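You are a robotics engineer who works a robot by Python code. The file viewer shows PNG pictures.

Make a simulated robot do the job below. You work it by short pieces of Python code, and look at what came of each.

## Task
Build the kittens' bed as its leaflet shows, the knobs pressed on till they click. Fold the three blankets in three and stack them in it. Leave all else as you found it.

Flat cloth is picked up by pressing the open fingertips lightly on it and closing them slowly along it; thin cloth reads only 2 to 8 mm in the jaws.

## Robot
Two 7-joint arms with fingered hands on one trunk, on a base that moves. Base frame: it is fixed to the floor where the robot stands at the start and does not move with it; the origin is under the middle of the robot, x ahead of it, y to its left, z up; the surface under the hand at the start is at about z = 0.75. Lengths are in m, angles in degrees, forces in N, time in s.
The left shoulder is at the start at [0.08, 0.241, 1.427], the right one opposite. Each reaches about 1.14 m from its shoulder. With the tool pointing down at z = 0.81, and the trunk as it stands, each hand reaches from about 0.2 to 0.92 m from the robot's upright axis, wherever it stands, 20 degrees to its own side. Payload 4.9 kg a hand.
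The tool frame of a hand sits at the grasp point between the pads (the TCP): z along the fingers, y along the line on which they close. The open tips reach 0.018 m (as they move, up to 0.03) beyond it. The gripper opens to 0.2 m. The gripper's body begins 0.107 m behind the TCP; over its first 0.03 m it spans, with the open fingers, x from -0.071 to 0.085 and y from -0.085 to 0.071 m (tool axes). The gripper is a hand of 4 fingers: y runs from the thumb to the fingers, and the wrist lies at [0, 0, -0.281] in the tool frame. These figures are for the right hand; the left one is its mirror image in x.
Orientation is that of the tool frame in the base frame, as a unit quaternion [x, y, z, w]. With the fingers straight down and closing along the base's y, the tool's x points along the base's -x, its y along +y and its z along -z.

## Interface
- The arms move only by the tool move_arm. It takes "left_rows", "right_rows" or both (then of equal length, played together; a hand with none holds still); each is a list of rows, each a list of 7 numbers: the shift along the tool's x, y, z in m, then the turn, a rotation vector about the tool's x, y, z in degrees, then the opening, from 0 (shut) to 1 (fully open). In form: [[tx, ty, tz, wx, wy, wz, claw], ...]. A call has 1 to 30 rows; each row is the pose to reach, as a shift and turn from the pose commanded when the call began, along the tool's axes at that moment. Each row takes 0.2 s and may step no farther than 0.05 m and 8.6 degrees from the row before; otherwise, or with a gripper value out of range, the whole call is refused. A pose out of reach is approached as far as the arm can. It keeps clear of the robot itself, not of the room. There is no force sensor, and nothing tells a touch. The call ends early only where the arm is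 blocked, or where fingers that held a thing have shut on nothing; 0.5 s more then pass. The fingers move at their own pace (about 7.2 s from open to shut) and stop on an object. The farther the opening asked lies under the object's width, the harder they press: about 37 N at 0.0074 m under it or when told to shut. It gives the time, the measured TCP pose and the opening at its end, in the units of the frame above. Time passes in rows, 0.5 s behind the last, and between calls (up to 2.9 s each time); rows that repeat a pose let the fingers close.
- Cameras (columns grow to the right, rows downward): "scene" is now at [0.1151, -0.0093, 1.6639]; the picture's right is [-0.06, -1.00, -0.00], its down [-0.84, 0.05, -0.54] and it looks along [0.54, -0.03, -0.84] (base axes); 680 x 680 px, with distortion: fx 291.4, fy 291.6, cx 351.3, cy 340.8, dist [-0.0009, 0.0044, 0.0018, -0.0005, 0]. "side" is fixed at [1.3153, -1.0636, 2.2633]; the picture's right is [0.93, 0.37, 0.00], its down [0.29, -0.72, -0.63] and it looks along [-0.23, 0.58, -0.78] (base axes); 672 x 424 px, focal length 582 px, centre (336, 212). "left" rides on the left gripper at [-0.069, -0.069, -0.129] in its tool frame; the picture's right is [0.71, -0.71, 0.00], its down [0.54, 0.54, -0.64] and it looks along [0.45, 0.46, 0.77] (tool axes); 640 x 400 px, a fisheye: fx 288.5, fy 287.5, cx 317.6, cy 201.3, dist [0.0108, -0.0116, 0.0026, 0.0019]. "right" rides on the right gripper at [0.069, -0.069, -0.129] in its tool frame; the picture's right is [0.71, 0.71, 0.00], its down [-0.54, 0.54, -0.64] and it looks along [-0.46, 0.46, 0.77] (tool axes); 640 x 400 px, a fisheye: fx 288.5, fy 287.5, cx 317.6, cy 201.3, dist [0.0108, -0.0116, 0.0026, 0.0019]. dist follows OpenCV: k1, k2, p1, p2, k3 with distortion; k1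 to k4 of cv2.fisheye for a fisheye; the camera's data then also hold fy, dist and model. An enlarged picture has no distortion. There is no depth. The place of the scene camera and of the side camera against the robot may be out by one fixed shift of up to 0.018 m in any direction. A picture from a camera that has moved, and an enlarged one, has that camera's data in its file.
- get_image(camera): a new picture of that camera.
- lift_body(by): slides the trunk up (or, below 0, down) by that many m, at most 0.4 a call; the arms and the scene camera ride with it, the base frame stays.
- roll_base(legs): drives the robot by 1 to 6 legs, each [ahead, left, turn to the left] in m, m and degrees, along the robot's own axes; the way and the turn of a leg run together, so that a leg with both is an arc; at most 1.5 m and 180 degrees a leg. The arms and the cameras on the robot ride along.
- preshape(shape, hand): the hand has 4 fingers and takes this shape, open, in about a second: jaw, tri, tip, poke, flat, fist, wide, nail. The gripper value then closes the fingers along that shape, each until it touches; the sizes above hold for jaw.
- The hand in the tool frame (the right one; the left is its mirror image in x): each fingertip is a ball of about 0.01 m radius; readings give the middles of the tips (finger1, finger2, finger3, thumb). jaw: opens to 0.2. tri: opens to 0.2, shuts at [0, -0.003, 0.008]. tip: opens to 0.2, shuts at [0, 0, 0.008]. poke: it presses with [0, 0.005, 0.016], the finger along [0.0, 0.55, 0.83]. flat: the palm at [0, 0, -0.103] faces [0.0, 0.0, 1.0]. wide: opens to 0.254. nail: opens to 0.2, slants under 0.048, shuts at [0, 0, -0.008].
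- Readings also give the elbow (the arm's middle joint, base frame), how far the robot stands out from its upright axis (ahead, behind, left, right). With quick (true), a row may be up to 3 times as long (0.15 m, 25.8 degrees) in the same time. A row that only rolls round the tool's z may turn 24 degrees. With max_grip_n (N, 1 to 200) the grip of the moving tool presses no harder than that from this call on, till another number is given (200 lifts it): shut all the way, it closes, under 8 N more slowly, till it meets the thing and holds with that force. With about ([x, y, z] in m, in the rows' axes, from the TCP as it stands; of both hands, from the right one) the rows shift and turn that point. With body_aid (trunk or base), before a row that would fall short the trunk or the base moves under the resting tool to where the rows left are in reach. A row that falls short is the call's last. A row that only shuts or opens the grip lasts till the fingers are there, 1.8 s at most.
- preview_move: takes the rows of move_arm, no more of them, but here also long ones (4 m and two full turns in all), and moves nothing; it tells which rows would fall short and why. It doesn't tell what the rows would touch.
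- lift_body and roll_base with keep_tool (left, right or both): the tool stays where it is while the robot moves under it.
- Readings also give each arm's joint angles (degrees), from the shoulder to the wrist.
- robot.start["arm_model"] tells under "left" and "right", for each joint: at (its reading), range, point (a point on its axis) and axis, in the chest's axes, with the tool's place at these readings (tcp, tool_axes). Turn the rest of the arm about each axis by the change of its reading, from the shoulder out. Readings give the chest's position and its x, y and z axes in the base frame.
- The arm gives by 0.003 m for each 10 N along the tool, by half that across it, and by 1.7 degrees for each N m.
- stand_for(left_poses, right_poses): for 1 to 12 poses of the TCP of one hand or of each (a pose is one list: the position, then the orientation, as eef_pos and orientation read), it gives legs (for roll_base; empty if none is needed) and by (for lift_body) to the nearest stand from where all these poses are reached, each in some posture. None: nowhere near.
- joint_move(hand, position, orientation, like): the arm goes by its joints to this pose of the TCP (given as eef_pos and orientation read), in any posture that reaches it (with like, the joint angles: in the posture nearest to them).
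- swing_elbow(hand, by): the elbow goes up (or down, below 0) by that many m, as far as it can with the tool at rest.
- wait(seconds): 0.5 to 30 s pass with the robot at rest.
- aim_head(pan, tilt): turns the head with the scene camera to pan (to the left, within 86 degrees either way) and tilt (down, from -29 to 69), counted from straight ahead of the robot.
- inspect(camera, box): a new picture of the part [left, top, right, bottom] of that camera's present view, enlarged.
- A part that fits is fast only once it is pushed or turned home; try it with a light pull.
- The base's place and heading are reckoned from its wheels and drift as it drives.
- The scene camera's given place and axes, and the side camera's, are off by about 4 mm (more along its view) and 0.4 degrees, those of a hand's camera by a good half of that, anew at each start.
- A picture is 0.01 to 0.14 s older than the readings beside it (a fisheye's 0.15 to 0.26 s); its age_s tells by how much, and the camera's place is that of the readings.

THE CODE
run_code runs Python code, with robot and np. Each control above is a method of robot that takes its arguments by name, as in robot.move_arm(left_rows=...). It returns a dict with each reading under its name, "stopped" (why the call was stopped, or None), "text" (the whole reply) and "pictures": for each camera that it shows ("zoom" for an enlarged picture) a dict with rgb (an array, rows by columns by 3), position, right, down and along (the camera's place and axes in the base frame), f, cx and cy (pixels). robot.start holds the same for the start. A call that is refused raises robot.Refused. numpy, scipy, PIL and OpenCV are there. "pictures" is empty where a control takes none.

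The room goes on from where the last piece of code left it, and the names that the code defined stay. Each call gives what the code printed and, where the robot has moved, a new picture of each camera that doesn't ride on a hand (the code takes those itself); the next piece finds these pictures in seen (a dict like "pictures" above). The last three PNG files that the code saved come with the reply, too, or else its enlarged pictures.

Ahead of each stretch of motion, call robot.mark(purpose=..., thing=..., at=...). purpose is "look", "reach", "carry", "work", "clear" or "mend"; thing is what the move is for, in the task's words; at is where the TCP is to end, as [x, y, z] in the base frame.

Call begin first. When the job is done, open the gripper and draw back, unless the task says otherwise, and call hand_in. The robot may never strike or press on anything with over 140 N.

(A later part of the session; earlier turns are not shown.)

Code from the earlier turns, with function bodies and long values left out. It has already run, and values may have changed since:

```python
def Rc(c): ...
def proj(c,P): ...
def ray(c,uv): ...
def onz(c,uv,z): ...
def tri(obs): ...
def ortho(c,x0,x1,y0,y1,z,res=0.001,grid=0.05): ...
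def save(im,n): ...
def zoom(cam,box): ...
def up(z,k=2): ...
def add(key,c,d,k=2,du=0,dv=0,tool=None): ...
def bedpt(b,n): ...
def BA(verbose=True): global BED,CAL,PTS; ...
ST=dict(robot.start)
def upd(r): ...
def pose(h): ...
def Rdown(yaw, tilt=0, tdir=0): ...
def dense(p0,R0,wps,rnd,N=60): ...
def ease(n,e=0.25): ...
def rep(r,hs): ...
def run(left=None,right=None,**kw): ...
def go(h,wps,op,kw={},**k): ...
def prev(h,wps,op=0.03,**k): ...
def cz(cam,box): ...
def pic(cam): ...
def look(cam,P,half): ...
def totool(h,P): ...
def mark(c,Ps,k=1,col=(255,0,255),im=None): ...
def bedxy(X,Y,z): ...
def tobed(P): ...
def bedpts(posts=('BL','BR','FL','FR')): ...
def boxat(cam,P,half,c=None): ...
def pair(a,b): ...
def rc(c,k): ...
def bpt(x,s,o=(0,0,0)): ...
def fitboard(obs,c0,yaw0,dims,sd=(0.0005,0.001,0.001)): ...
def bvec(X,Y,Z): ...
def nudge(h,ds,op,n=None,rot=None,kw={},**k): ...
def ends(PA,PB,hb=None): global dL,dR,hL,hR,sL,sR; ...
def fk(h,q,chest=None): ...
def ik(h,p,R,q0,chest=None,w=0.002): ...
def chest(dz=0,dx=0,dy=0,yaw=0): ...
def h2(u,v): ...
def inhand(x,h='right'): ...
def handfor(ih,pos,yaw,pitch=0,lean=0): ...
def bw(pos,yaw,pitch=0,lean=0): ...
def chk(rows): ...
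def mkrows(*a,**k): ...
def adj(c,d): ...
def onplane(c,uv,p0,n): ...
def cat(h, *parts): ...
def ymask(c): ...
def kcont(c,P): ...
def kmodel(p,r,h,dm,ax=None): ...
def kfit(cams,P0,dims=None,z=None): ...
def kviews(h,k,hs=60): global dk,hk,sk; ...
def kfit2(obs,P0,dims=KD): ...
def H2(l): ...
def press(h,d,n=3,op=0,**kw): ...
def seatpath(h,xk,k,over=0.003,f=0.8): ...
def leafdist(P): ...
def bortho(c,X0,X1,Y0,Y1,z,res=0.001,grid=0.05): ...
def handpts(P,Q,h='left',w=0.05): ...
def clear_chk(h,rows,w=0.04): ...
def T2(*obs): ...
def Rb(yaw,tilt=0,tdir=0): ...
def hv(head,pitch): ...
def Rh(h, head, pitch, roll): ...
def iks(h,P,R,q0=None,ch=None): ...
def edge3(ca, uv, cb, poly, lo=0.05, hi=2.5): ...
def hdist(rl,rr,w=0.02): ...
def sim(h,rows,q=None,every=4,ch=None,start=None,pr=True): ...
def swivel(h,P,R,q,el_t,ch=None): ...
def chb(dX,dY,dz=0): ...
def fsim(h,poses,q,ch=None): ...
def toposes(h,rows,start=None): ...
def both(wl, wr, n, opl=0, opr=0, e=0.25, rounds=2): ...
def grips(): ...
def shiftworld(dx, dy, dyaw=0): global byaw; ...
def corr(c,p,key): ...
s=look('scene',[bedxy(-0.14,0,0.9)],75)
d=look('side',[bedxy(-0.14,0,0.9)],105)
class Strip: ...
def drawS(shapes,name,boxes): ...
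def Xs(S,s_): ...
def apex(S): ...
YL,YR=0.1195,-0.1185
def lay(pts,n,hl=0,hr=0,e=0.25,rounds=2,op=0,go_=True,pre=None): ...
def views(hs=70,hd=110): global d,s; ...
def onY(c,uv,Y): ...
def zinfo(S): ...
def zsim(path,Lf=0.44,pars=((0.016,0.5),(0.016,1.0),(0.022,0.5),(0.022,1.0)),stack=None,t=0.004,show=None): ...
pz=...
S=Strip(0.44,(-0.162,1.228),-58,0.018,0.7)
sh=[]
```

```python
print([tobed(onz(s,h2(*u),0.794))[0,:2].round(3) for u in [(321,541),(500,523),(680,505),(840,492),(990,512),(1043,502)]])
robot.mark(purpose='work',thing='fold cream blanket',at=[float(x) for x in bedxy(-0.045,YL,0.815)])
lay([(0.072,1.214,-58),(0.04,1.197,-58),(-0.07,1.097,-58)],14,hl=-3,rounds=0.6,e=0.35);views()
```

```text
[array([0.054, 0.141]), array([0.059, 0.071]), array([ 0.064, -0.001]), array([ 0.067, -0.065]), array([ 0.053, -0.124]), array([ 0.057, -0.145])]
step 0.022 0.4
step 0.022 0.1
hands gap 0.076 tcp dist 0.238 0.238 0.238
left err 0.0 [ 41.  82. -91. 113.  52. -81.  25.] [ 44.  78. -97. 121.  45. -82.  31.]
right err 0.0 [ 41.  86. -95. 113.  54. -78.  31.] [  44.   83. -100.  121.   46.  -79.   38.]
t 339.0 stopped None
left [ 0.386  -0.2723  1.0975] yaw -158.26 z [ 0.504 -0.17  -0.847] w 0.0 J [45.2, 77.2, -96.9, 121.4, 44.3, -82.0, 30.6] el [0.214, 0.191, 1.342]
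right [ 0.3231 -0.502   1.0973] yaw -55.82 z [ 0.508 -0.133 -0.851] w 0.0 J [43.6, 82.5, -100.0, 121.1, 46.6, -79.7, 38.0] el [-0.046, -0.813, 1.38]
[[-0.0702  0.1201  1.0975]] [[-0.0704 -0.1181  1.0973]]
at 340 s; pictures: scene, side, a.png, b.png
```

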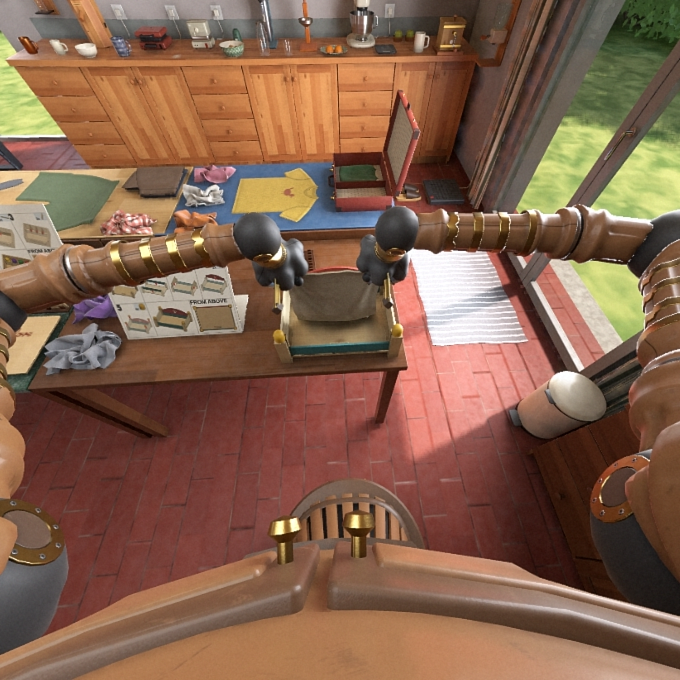

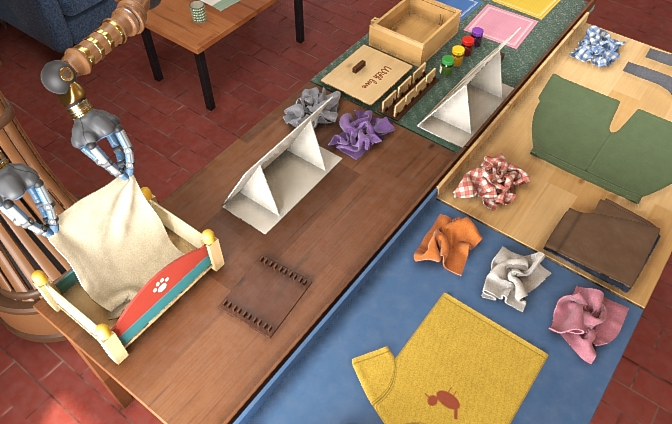

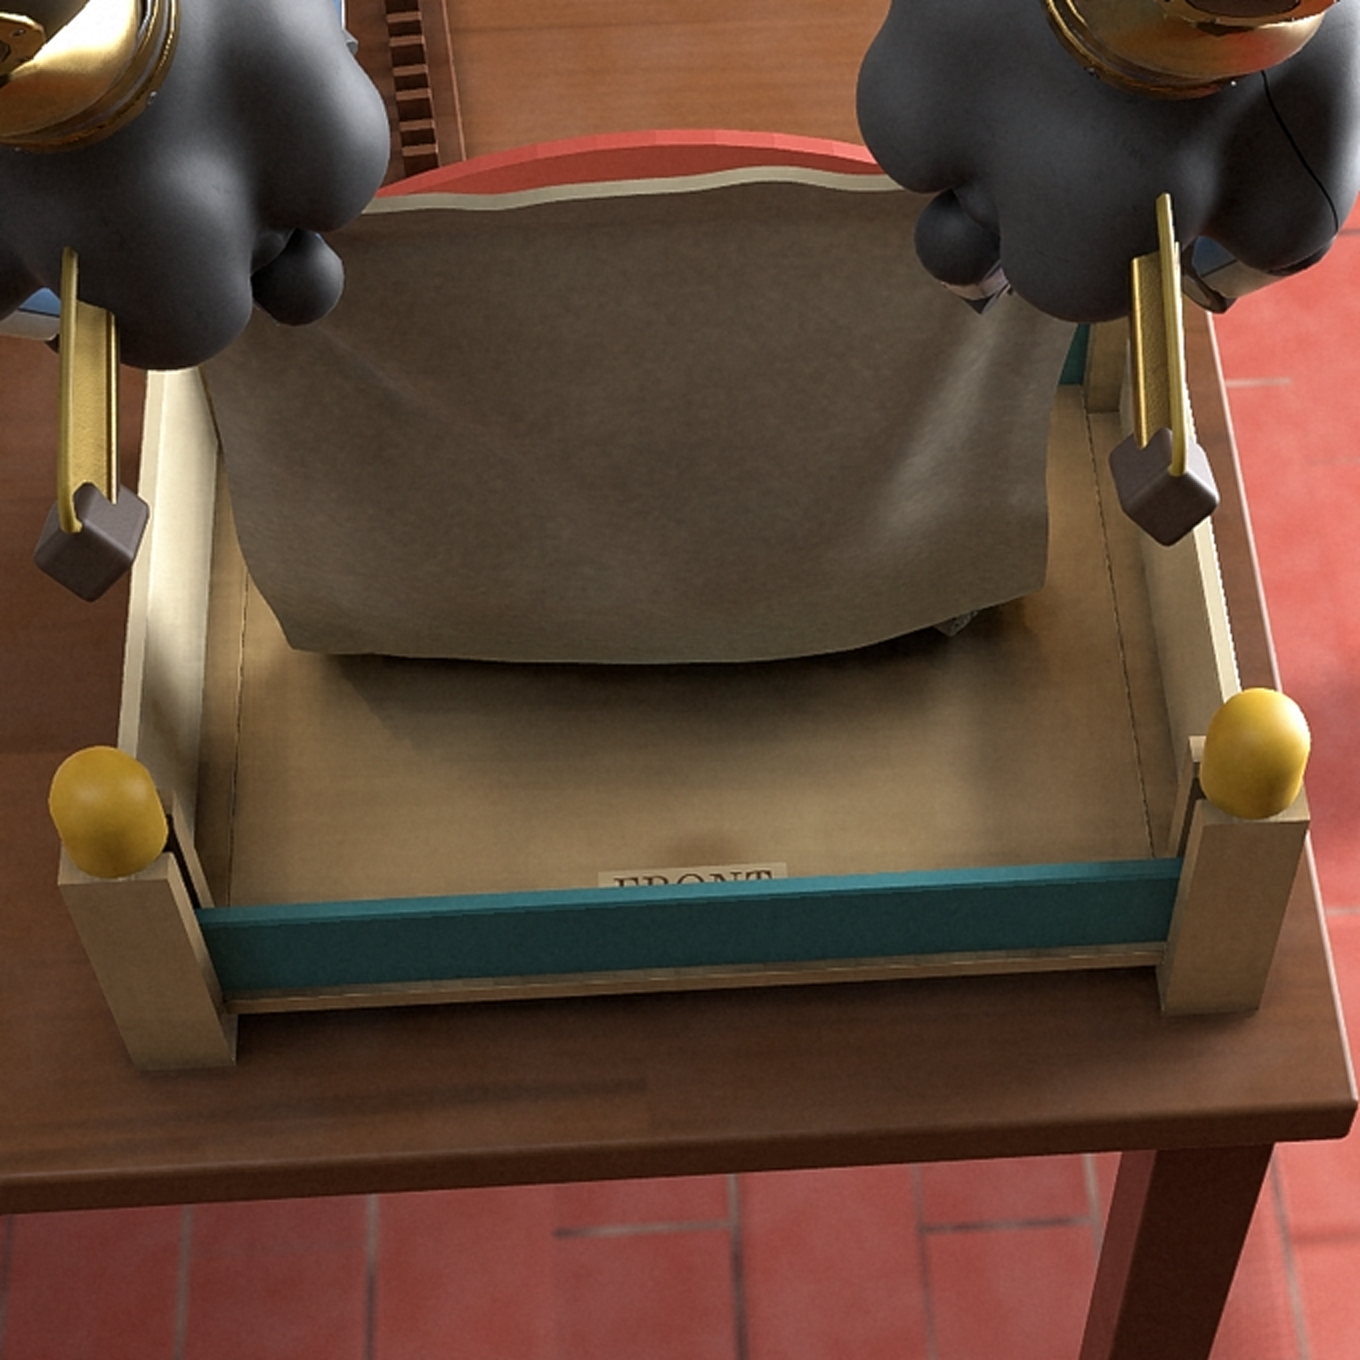

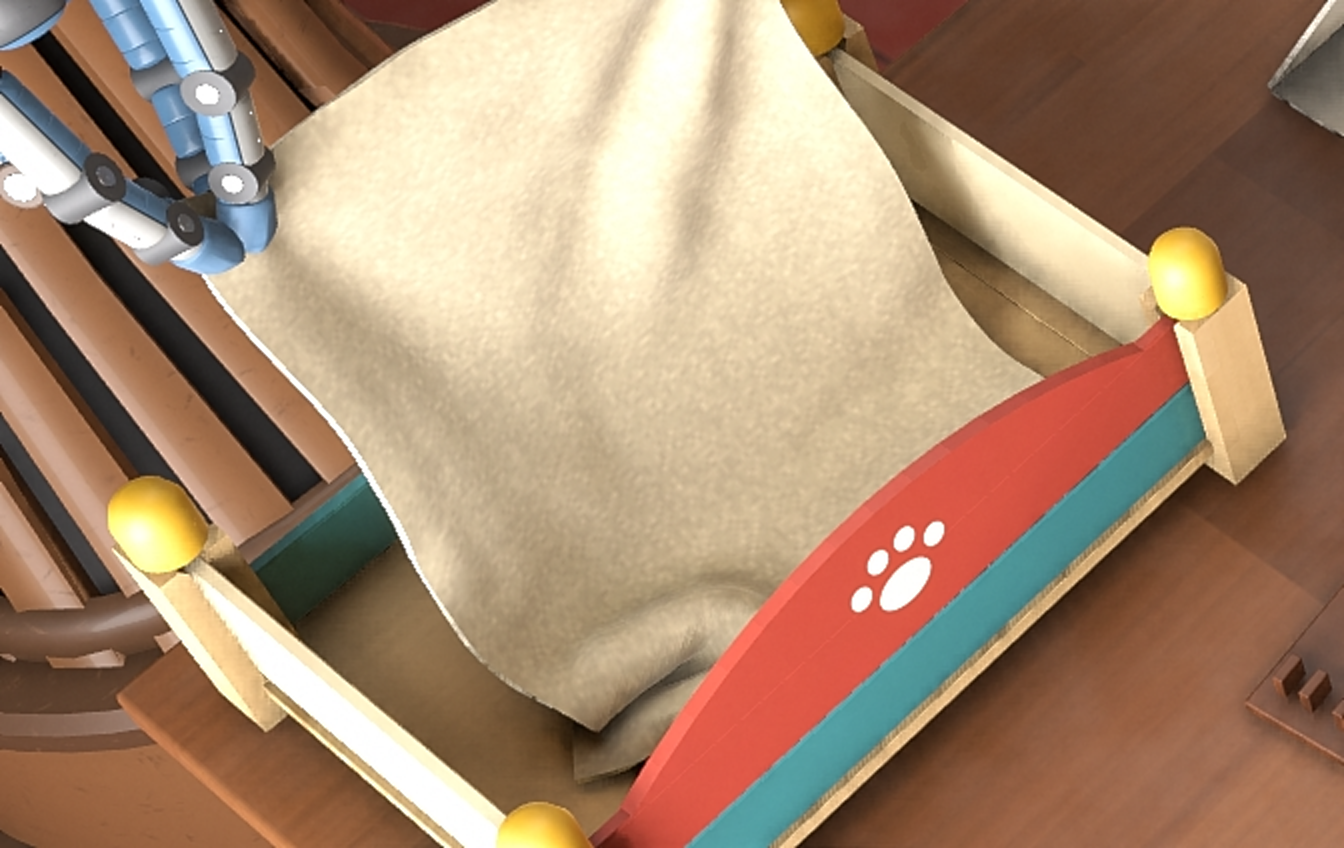

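```python
def zinfo(S):
    x=S.x[::-1].copy();s_=np.arange(S.N)*S.ds;n=S.N;sg=1 if x[0,0]>x[15,0] else -1
    i=np.argmin(sg*x[:int(n*0.55),0]);j=int(n*0.45)+np.argmax(sg*x[int(n*0.45):,0])
    return 'end %.3f | fold1 s %.3f X %.3f | fold2 s %.3f X %.3f | top %.3f'%(x[0,0],s_[i],x[i,0],s_[j],x[j,0],x[:-8,1].max())
pz=[(-0.07,1.232,-60),(-0.05,1.208,-60),(0.072,1.095,-65),(0.065,1.062,-68),(-0.095,0.952,-78),(-0.092,0.915,-82),(-0.01,0.864,-88),(0.045,0.82,-92)]
zsim(pz)
for h,sg in(('left',1),('right',-1)):
    q=ST[h+'_joint angles']
    for X,z,pt in pz: q,e=ik(h,bedxy(X,sg*0.12,z),Rh(h,0,pt,180),q);print(h[0],q,e)
```

```text
0.016 0.5 end -0.068 | fold1 s 0.145 X 0.075 | fold2 s 0.305 X -0.070 | top 0.798
0.016 1.0 end -0.068 | fold1 s 0.150 X 0.076 | fold2 s 0.305 X -0.071 | top 0.798
0.022 0.5 end -0.066 | fold1 s 0.145 X 0.072 | fold2 s 0.300 X -0.070 | top 0.803
0.022 1.0 end -0.066 | fold1 s 0.145 X 0.073 | fold2 s 0.300 X -0.070 | top 0.804
l [ 42.  86. -83. 121.  61. -91.  31.] 0.0
l [ 41.  85. -85. 118.  58. -89.  30.] 0.0
l [ 33.  79. -90.  91.  57. -77.  15.] 0.0
l [ 32.  77. -91.  88.  58. -77.  14.] 0.0
l [  40.   69. -101.  104.   56.  -80.   24.] 0.0
l [  38.   67. -102.   98.   58.  -79.   20.] 0.0
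l [ 27.  66. -97.  72.  67. -75.   4.] 0.0
l [ 13.  64. -92.  43.  74. -72. -12.] 0.0
r [ 44.  91. -87. 121.  63. -86.  33.] 0.0
r [ 43.  89. -89. 118.  61. -84.  32.] 0.0
r [ 34.  82. -94.  91.  60. -73.  17.] 0.0
r [ 33.  80. -95.  89.  61. -73.  16.] 0.0
r [  40.   73. -105.  105.   59.  -76.   25.] 0.0
r [  38.   71. -105.   98.   61.  -75.   21.] 0.0
r [  28.   68. -100.   72.   70.  -73.    4.] 0.0
r [ 14.  65. -95.  43.  77. -71. -13.] 0.0
at 340 s; pictures: a.png
```

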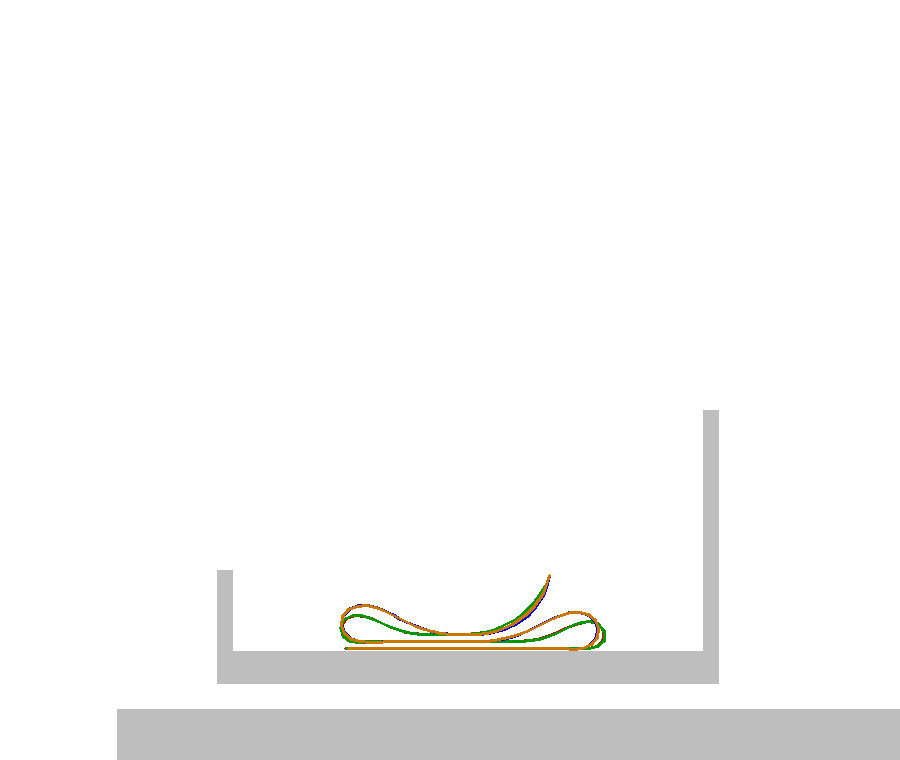

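```python
robot.mark(purpose='mend',thing='fold cream blanket',at=[float(x) for x in bedxy(-0.06,YL,1.236)])
lay([(-0.035,1.17,-59),(-0.04,1.21,-60),(-0.06,1.236,-60)],14,hl=-3,rounds=0.8,e=0.45);
```

```text
step 0.019 0.4
step 0.019 0.4
hands gap 0.076 tcp dist 0.238 0.238 0.238
left err 0.0 [ 42.  83. -88. 116.  56. -85.  26.] [ 42.  87. -83. 119.  62. -89.  27.]
right err 0.0 [ 42.  89. -91. 116.  58. -81.  32.] [ 43.  92. -87. 119.  64. -85.  33.]
t 342.9 stopped None
left [ 0.3957 -0.2761  1.2357] yaw -157.28 z [ 0.475 -0.153 -0.866] w 0.0 J [42.8, 86.8, -83.1, 120.2, 61.7, -89.0, 27.6] el [0.232, 0.179, 1.427]
right [ 0.3327 -0.504   1.236 ] yaw -55.91 z [ 0.484 -0.128 -0.866] w 0.0 J [42.7, 92.1, -86.6, 120.2, 63.9, -85.4, 33.2] el [-0.038, -0.812, 1.465]
[[-0.0598  0.1189  1.2357]] [[-0.0606 -0.1175  1.236 ]]
at 343 s; pictures: scene, side
```

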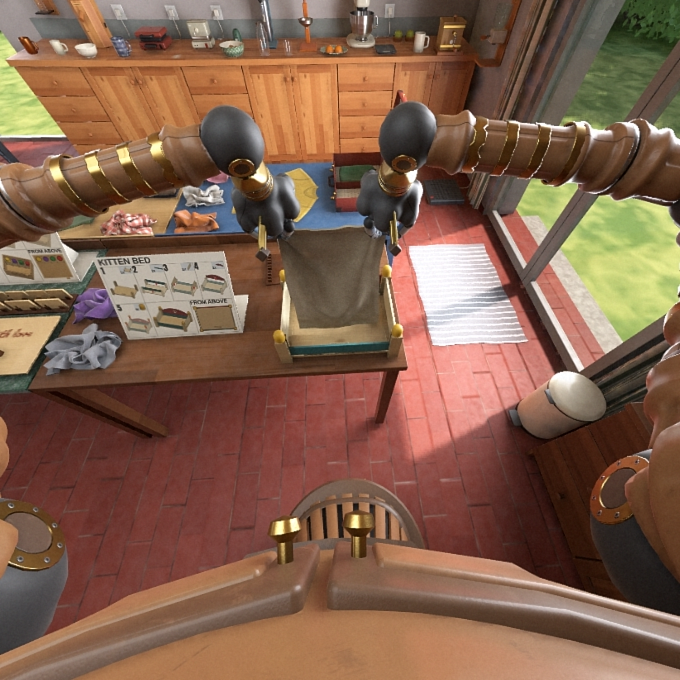

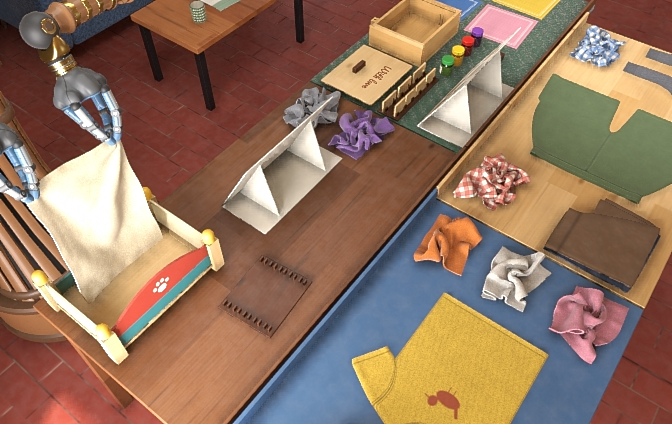

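```python
views()
```

```text
at 346 s; pictures: a.png, b.png
```

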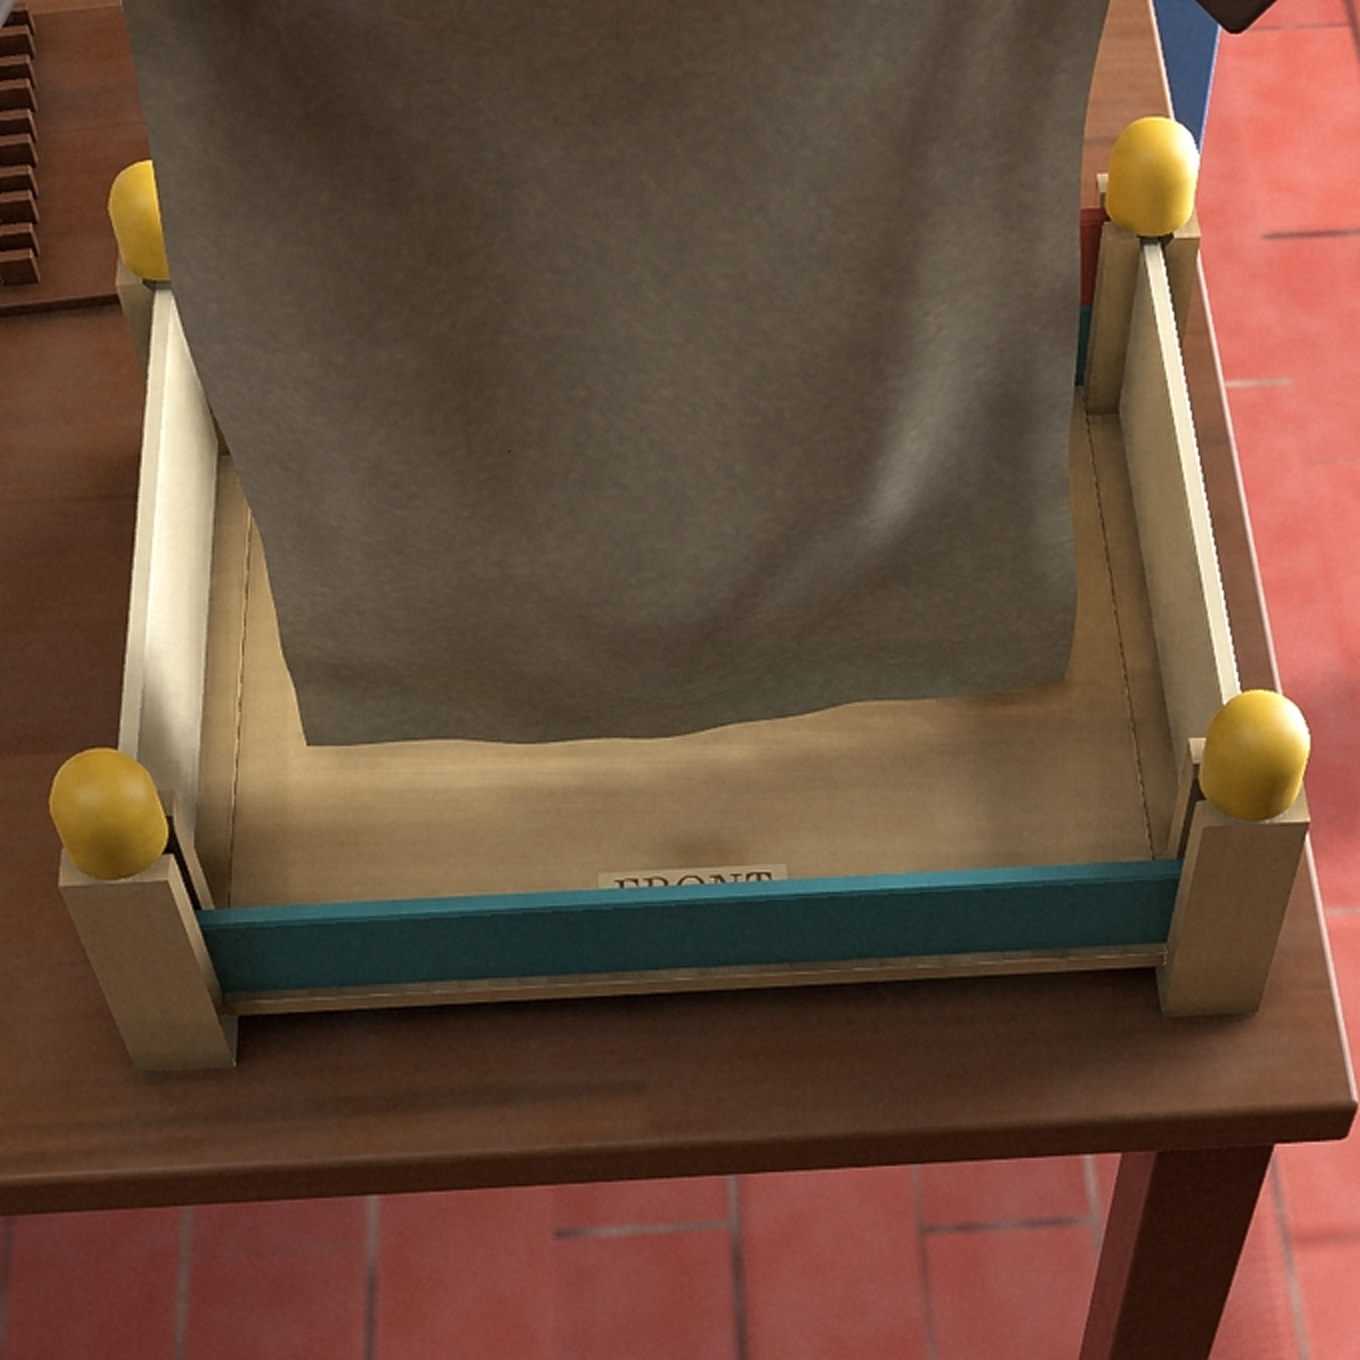

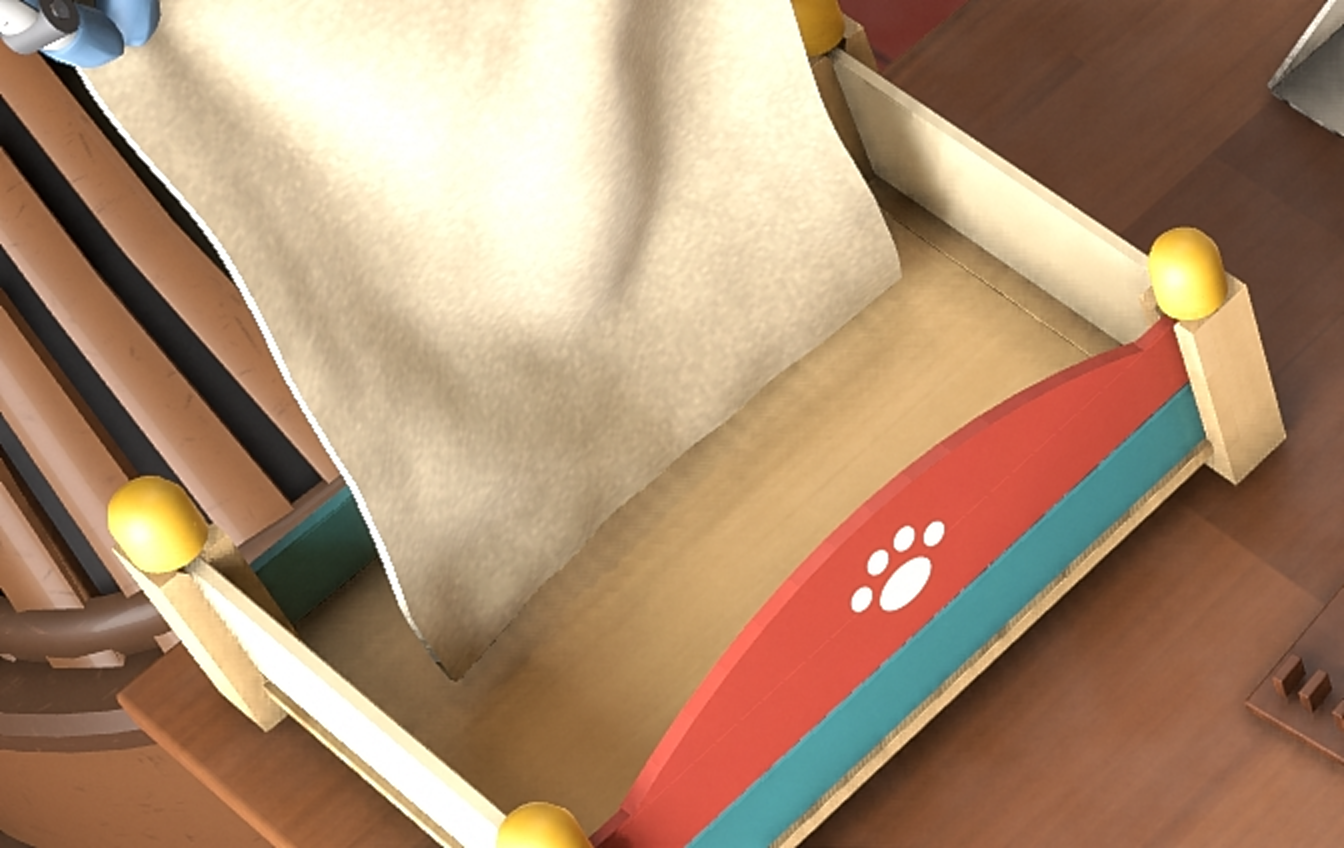

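```python
T2((s,(307,745)),(d,(901,276)));T2((s,(1063,681)),(d,(456,681)))
sh=[]
for c_,mu in [(0.02,0.5),(0.02,1.0)]:
    S=Strip(0.44,(-0.085,1.23),-60,c_,mu)
    for P in [(-0.08,1.215),(-0.05,1.212),(-0.02,1.205),(0.01,1.175),(0.072,1.097)]: S.goto(P,-60,0.001);sh.append(np.vstack([S.P,S.x]));print(P,S.x[-1].round(3))
drawS(sh,'a.png',S.boxes)
```

```text
[[-0.0448  0.142   0.795 ]] [array([2., 0.]), array([ 1., -2.])]
[[-0.0328 -0.1446  0.7963]] [array([2., 0.]), array([ 2., -2.])]
(-0.08, 1.215) [-0.087  0.779]
(-0.05, 1.212) [-0.087  0.78 ]
(-0.02, 1.205) [-0.075  0.78 ]
(0.01, 1.175) [-0.073  0.78 ]
(0.072, 1.097) [-0.072  0.78 ]
(-0.08, 1.215) [-0.087  0.779]
(-0.05, 1.212) [-0.087  0.78 ]
(-0.02, 1.205) [-0.082  0.78 ]
(0.01, 1.175) [-0.081  0.78 ]
(0.072, 1.097) [-0.08  0.78]
at 346 s; pictures: a.png
```

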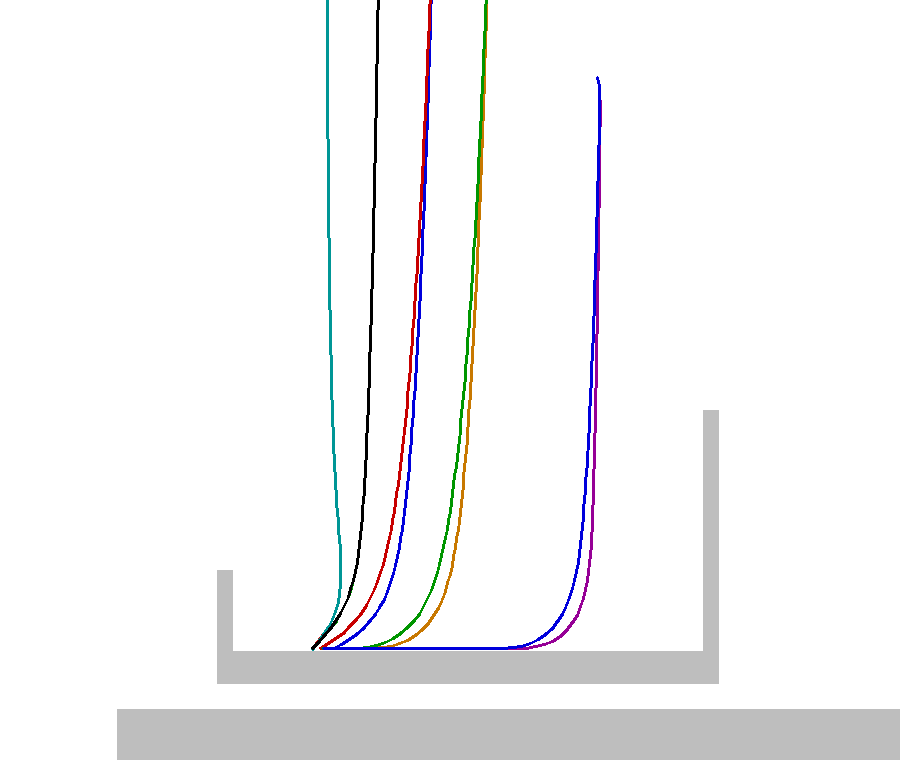

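```python
robot.mark(purpose='work',thing='fold cream blanket',at=[float(x) for x in bedxy(0.045,YL,0.82)])
lay([(-0.088,1.226,-60),(-0.085,1.215,-60),(-0.02,1.208,-60),(0.005,1.185,-61)],16,hl=-3,rounds=0.4,e=0.35);views()
```

```text
step 0.013 0.3
step 0.013 0.3
hands gap 0.074 tcp dist 0.237 0.238 0.238
left err 0.0 [ 42.  85. -86. 117.  59. -86.  26.] [ 39.  84. -87. 108.  59. -83.  21.]
right err 0.0 [ 42.  90. -89. 117.  61. -83.  31.] [ 39.  89. -91. 108.  61. -79.  26.]
t 349.6 stopped None
left [ 0.4586 -0.293   1.1854] yaw -157.04 z [ 0.458 -0.152 -0.876] w 0.0 J [39.7, 83.8, -86.7, 108.9, 58.5, -83.0, 21.2] el [0.238, 0.1559, 1.401]
right [ 0.3955 -0.5235  1.1854] yaw -56.53 z [ 0.472 -0.132 -0.872] w 0.0 J [39.4, 88.8, -90.8, 109.1, 60.4, -80.0, 27.6] el [-0.018, -0.796, 1.438]
[[0.0053 0.1192 1.1854]] [[ 0.0051 -0.1198  1.1854]]
at 350 s; pictures: scene, side, a.png, b.png
```

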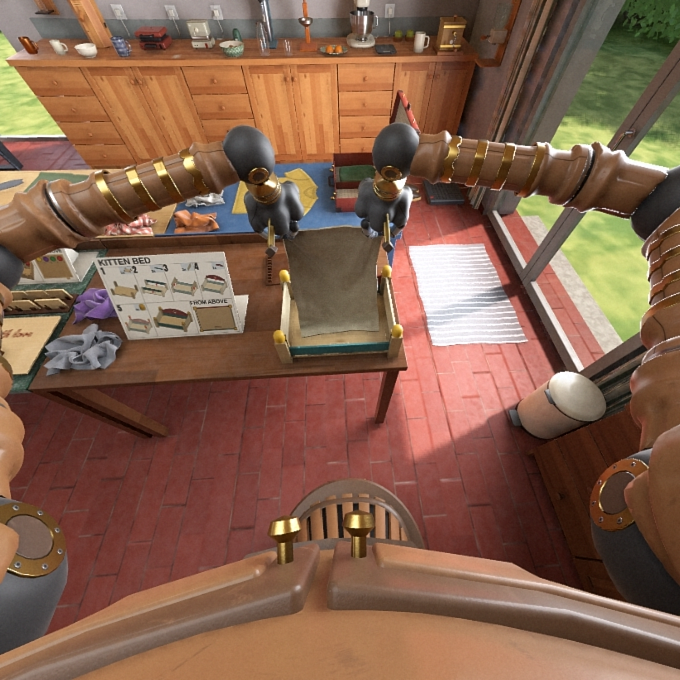

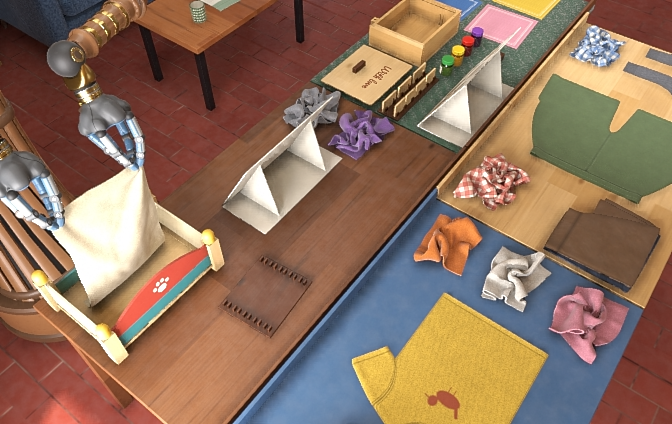

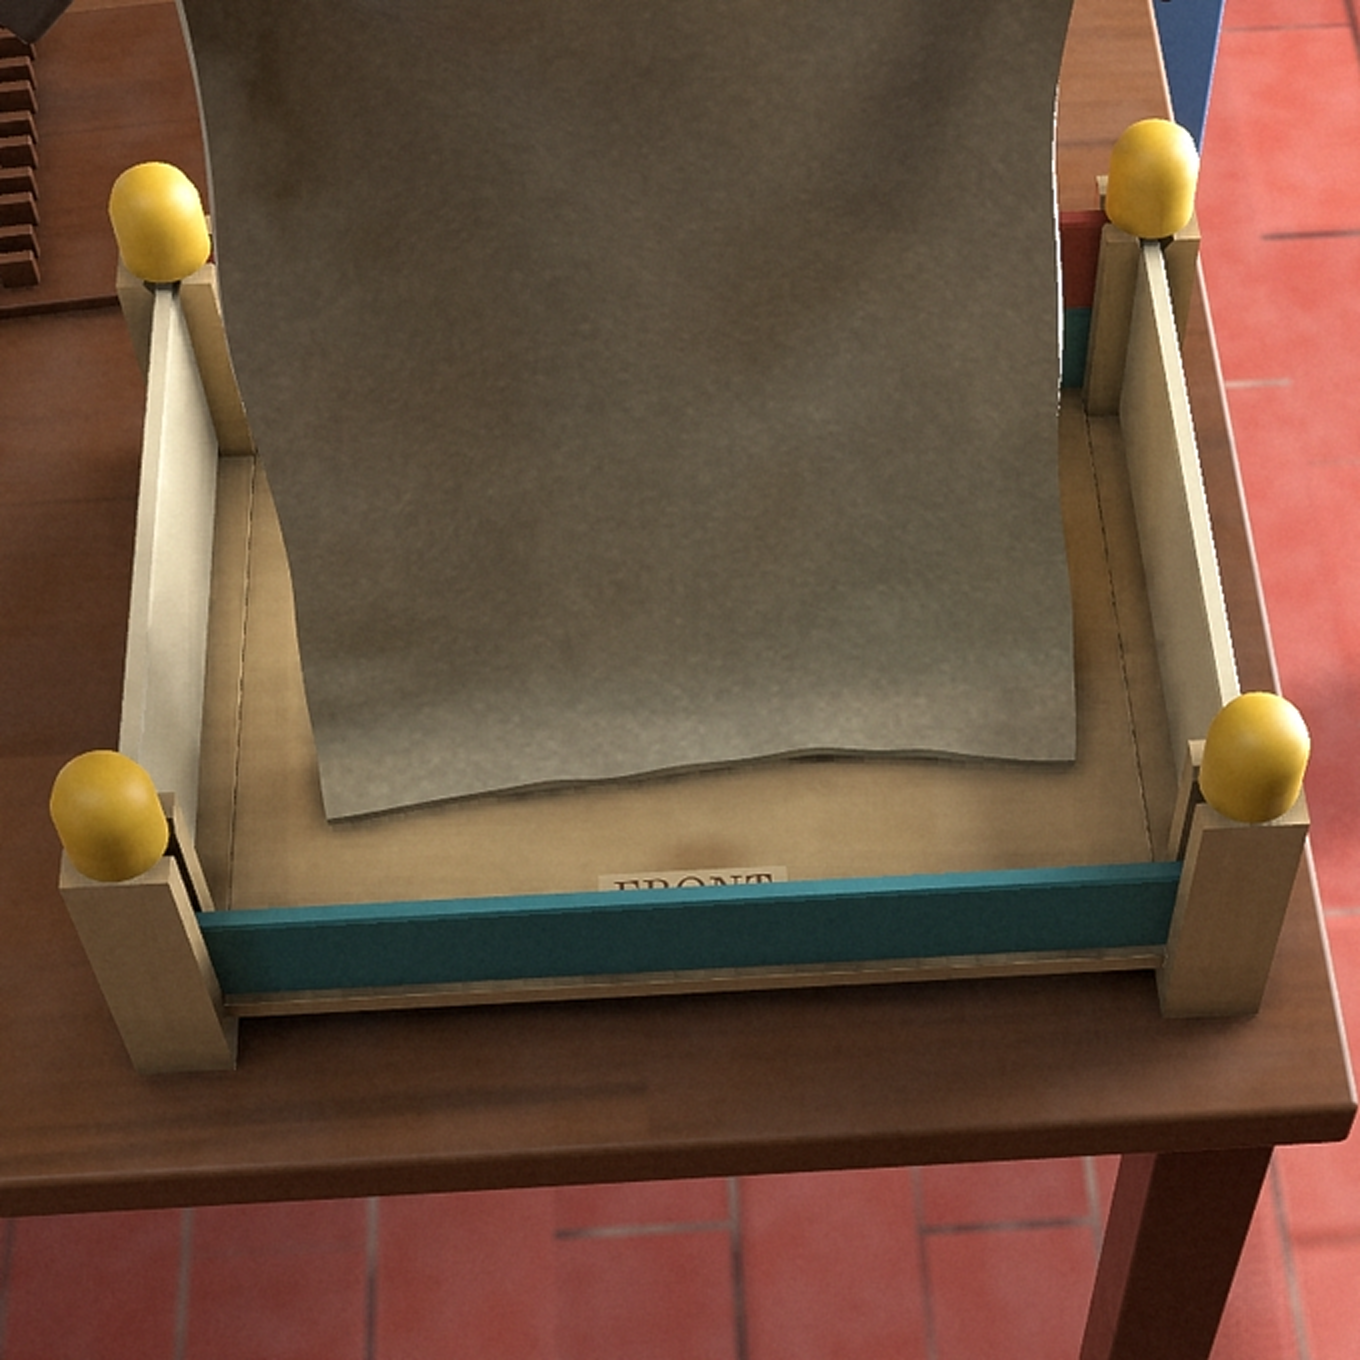

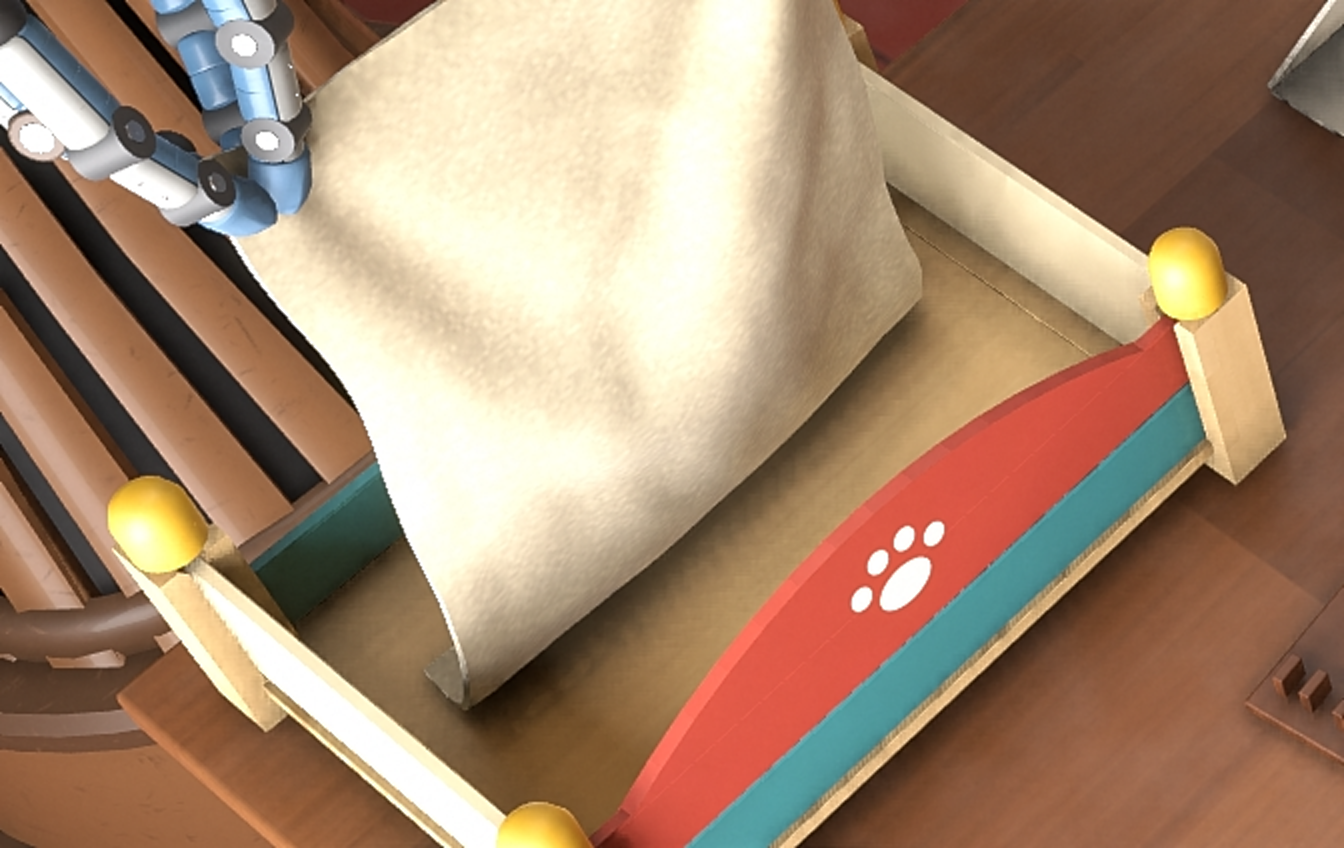

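```python
print([tobed(onz(s,h2(*u),0.781))[0,:2].round(3) for u in [(328,822),(550,785),(700,768),(830,752),(1000,760),(1075,763)]])
def zsim2(pre,path,Lf=0.44,pars=((0.016,0.5),(0.016,1.0),(0.022,0.5),(0.022,1.0)),stack=None,t=0.004):
    zsim(pre+path,Lf,pars,stack,t)
pre=[(-0.066,1.23,-60),(-0.062,1.215,-60),(-0.02,1.2,-60),(0.005,1.185,-61)]
p2=[(0.082,1.095,-65),(0.075,1.062,-68),(-0.085,0.952,-78),(-0.082,0.915,-82),(0.0,0.864,-88),(0.052,0.82,-90)]
zsim2(pre,p2)
```

```text
[array([-0.069,  0.137]), array([-0.058,  0.053]), array([-0.053, -0.004]), array([-0.049, -0.054]), array([-0.056, -0.118]), array([-0.059, -0.147])]
0.016 0.5 end -0.068 | fold1 s 0.150 X 0.080 | fold2 s 0.305 X -0.063 | top 0.798
0.016 1.0 end -0.068 | fold1 s 0.150 X 0.080 | fold2 s 0.305 X -0.063 | top 0.798
0.022 0.5 end -0.066 | fold1 s 0.150 X 0.076 | fold2 s 0.300 X -0.063 | top 0.804
0.022 1.0 end -0.066 | fold1 s 0.150 X 0.077 | fold2 s 0.300 X -0.062 | top 0.804
at 350 s; pictures: a.png
```

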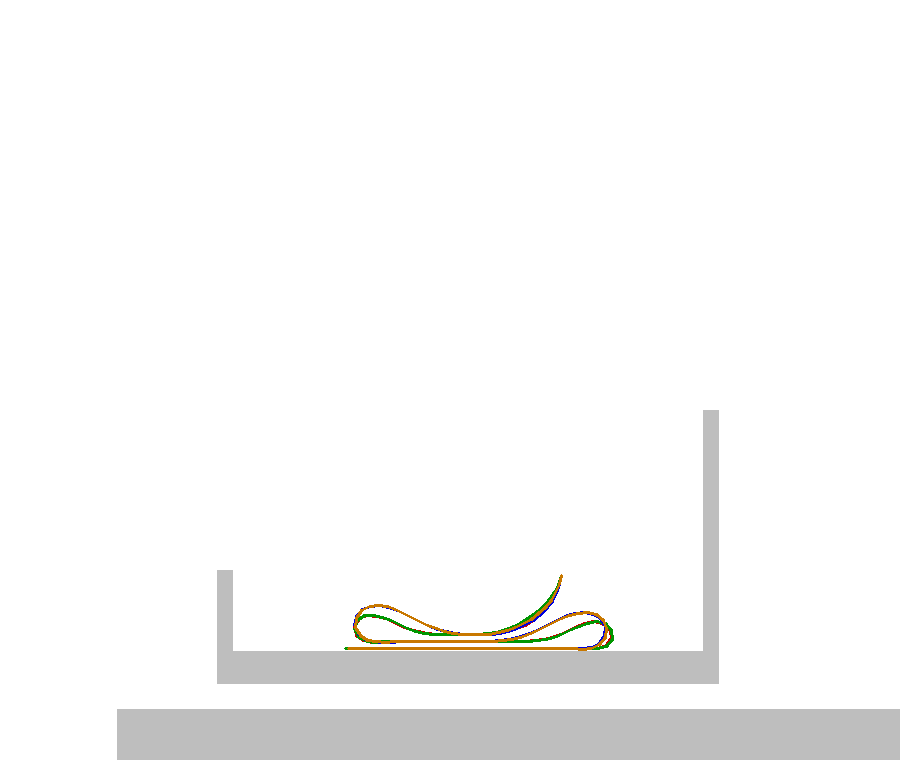

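```python
YL,YR=0.1175,-0.1205
lay([(0.088,1.095,-65),(0.082,1.062,-68),(-0.072,0.955,-78)],22,hl=-2,rounds=0.6,e=0.25);views()
```

```text
step 0.021 1.8
step 0.021 1.8
hands gap 0.074 tcp dist 0.238 0.239 0.238
left err 0.0 [ 32.  76. -93.  89.  59. -76.  12.] [  39.   70. -100.  101.   57.  -79.   19.]
right err 0.0 [ 33.  80. -97.  89.  62. -72.  16.] [  39.   74. -104.  101.   60.  -75.   23.]
t 354.8 stopped None
left [ 0.3832 -0.2739  0.9547] yaw -152.94 z [ 0.196 -0.064 -0.978] w 0.0 J [39.3, 70.1, -100.0, 101.6, 57.3, -79.2, 19.5] el [0.215, 0.143, 1.286]
right [ 0.3202 -0.5042  0.9556] yaw -59.57 z [ 0.198 -0.059 -0.978] w 0.0 J [38.5, 75.1, -104.2, 101.7, 60.5, -75.3, 24.2] el [-0.024, -0.778, 1.32]
[[-0.0725  0.1178  0.9547]] [[-0.0726 -0.121   0.9556]]
at 355 s; pictures: scene, side, a.png, b.png
```

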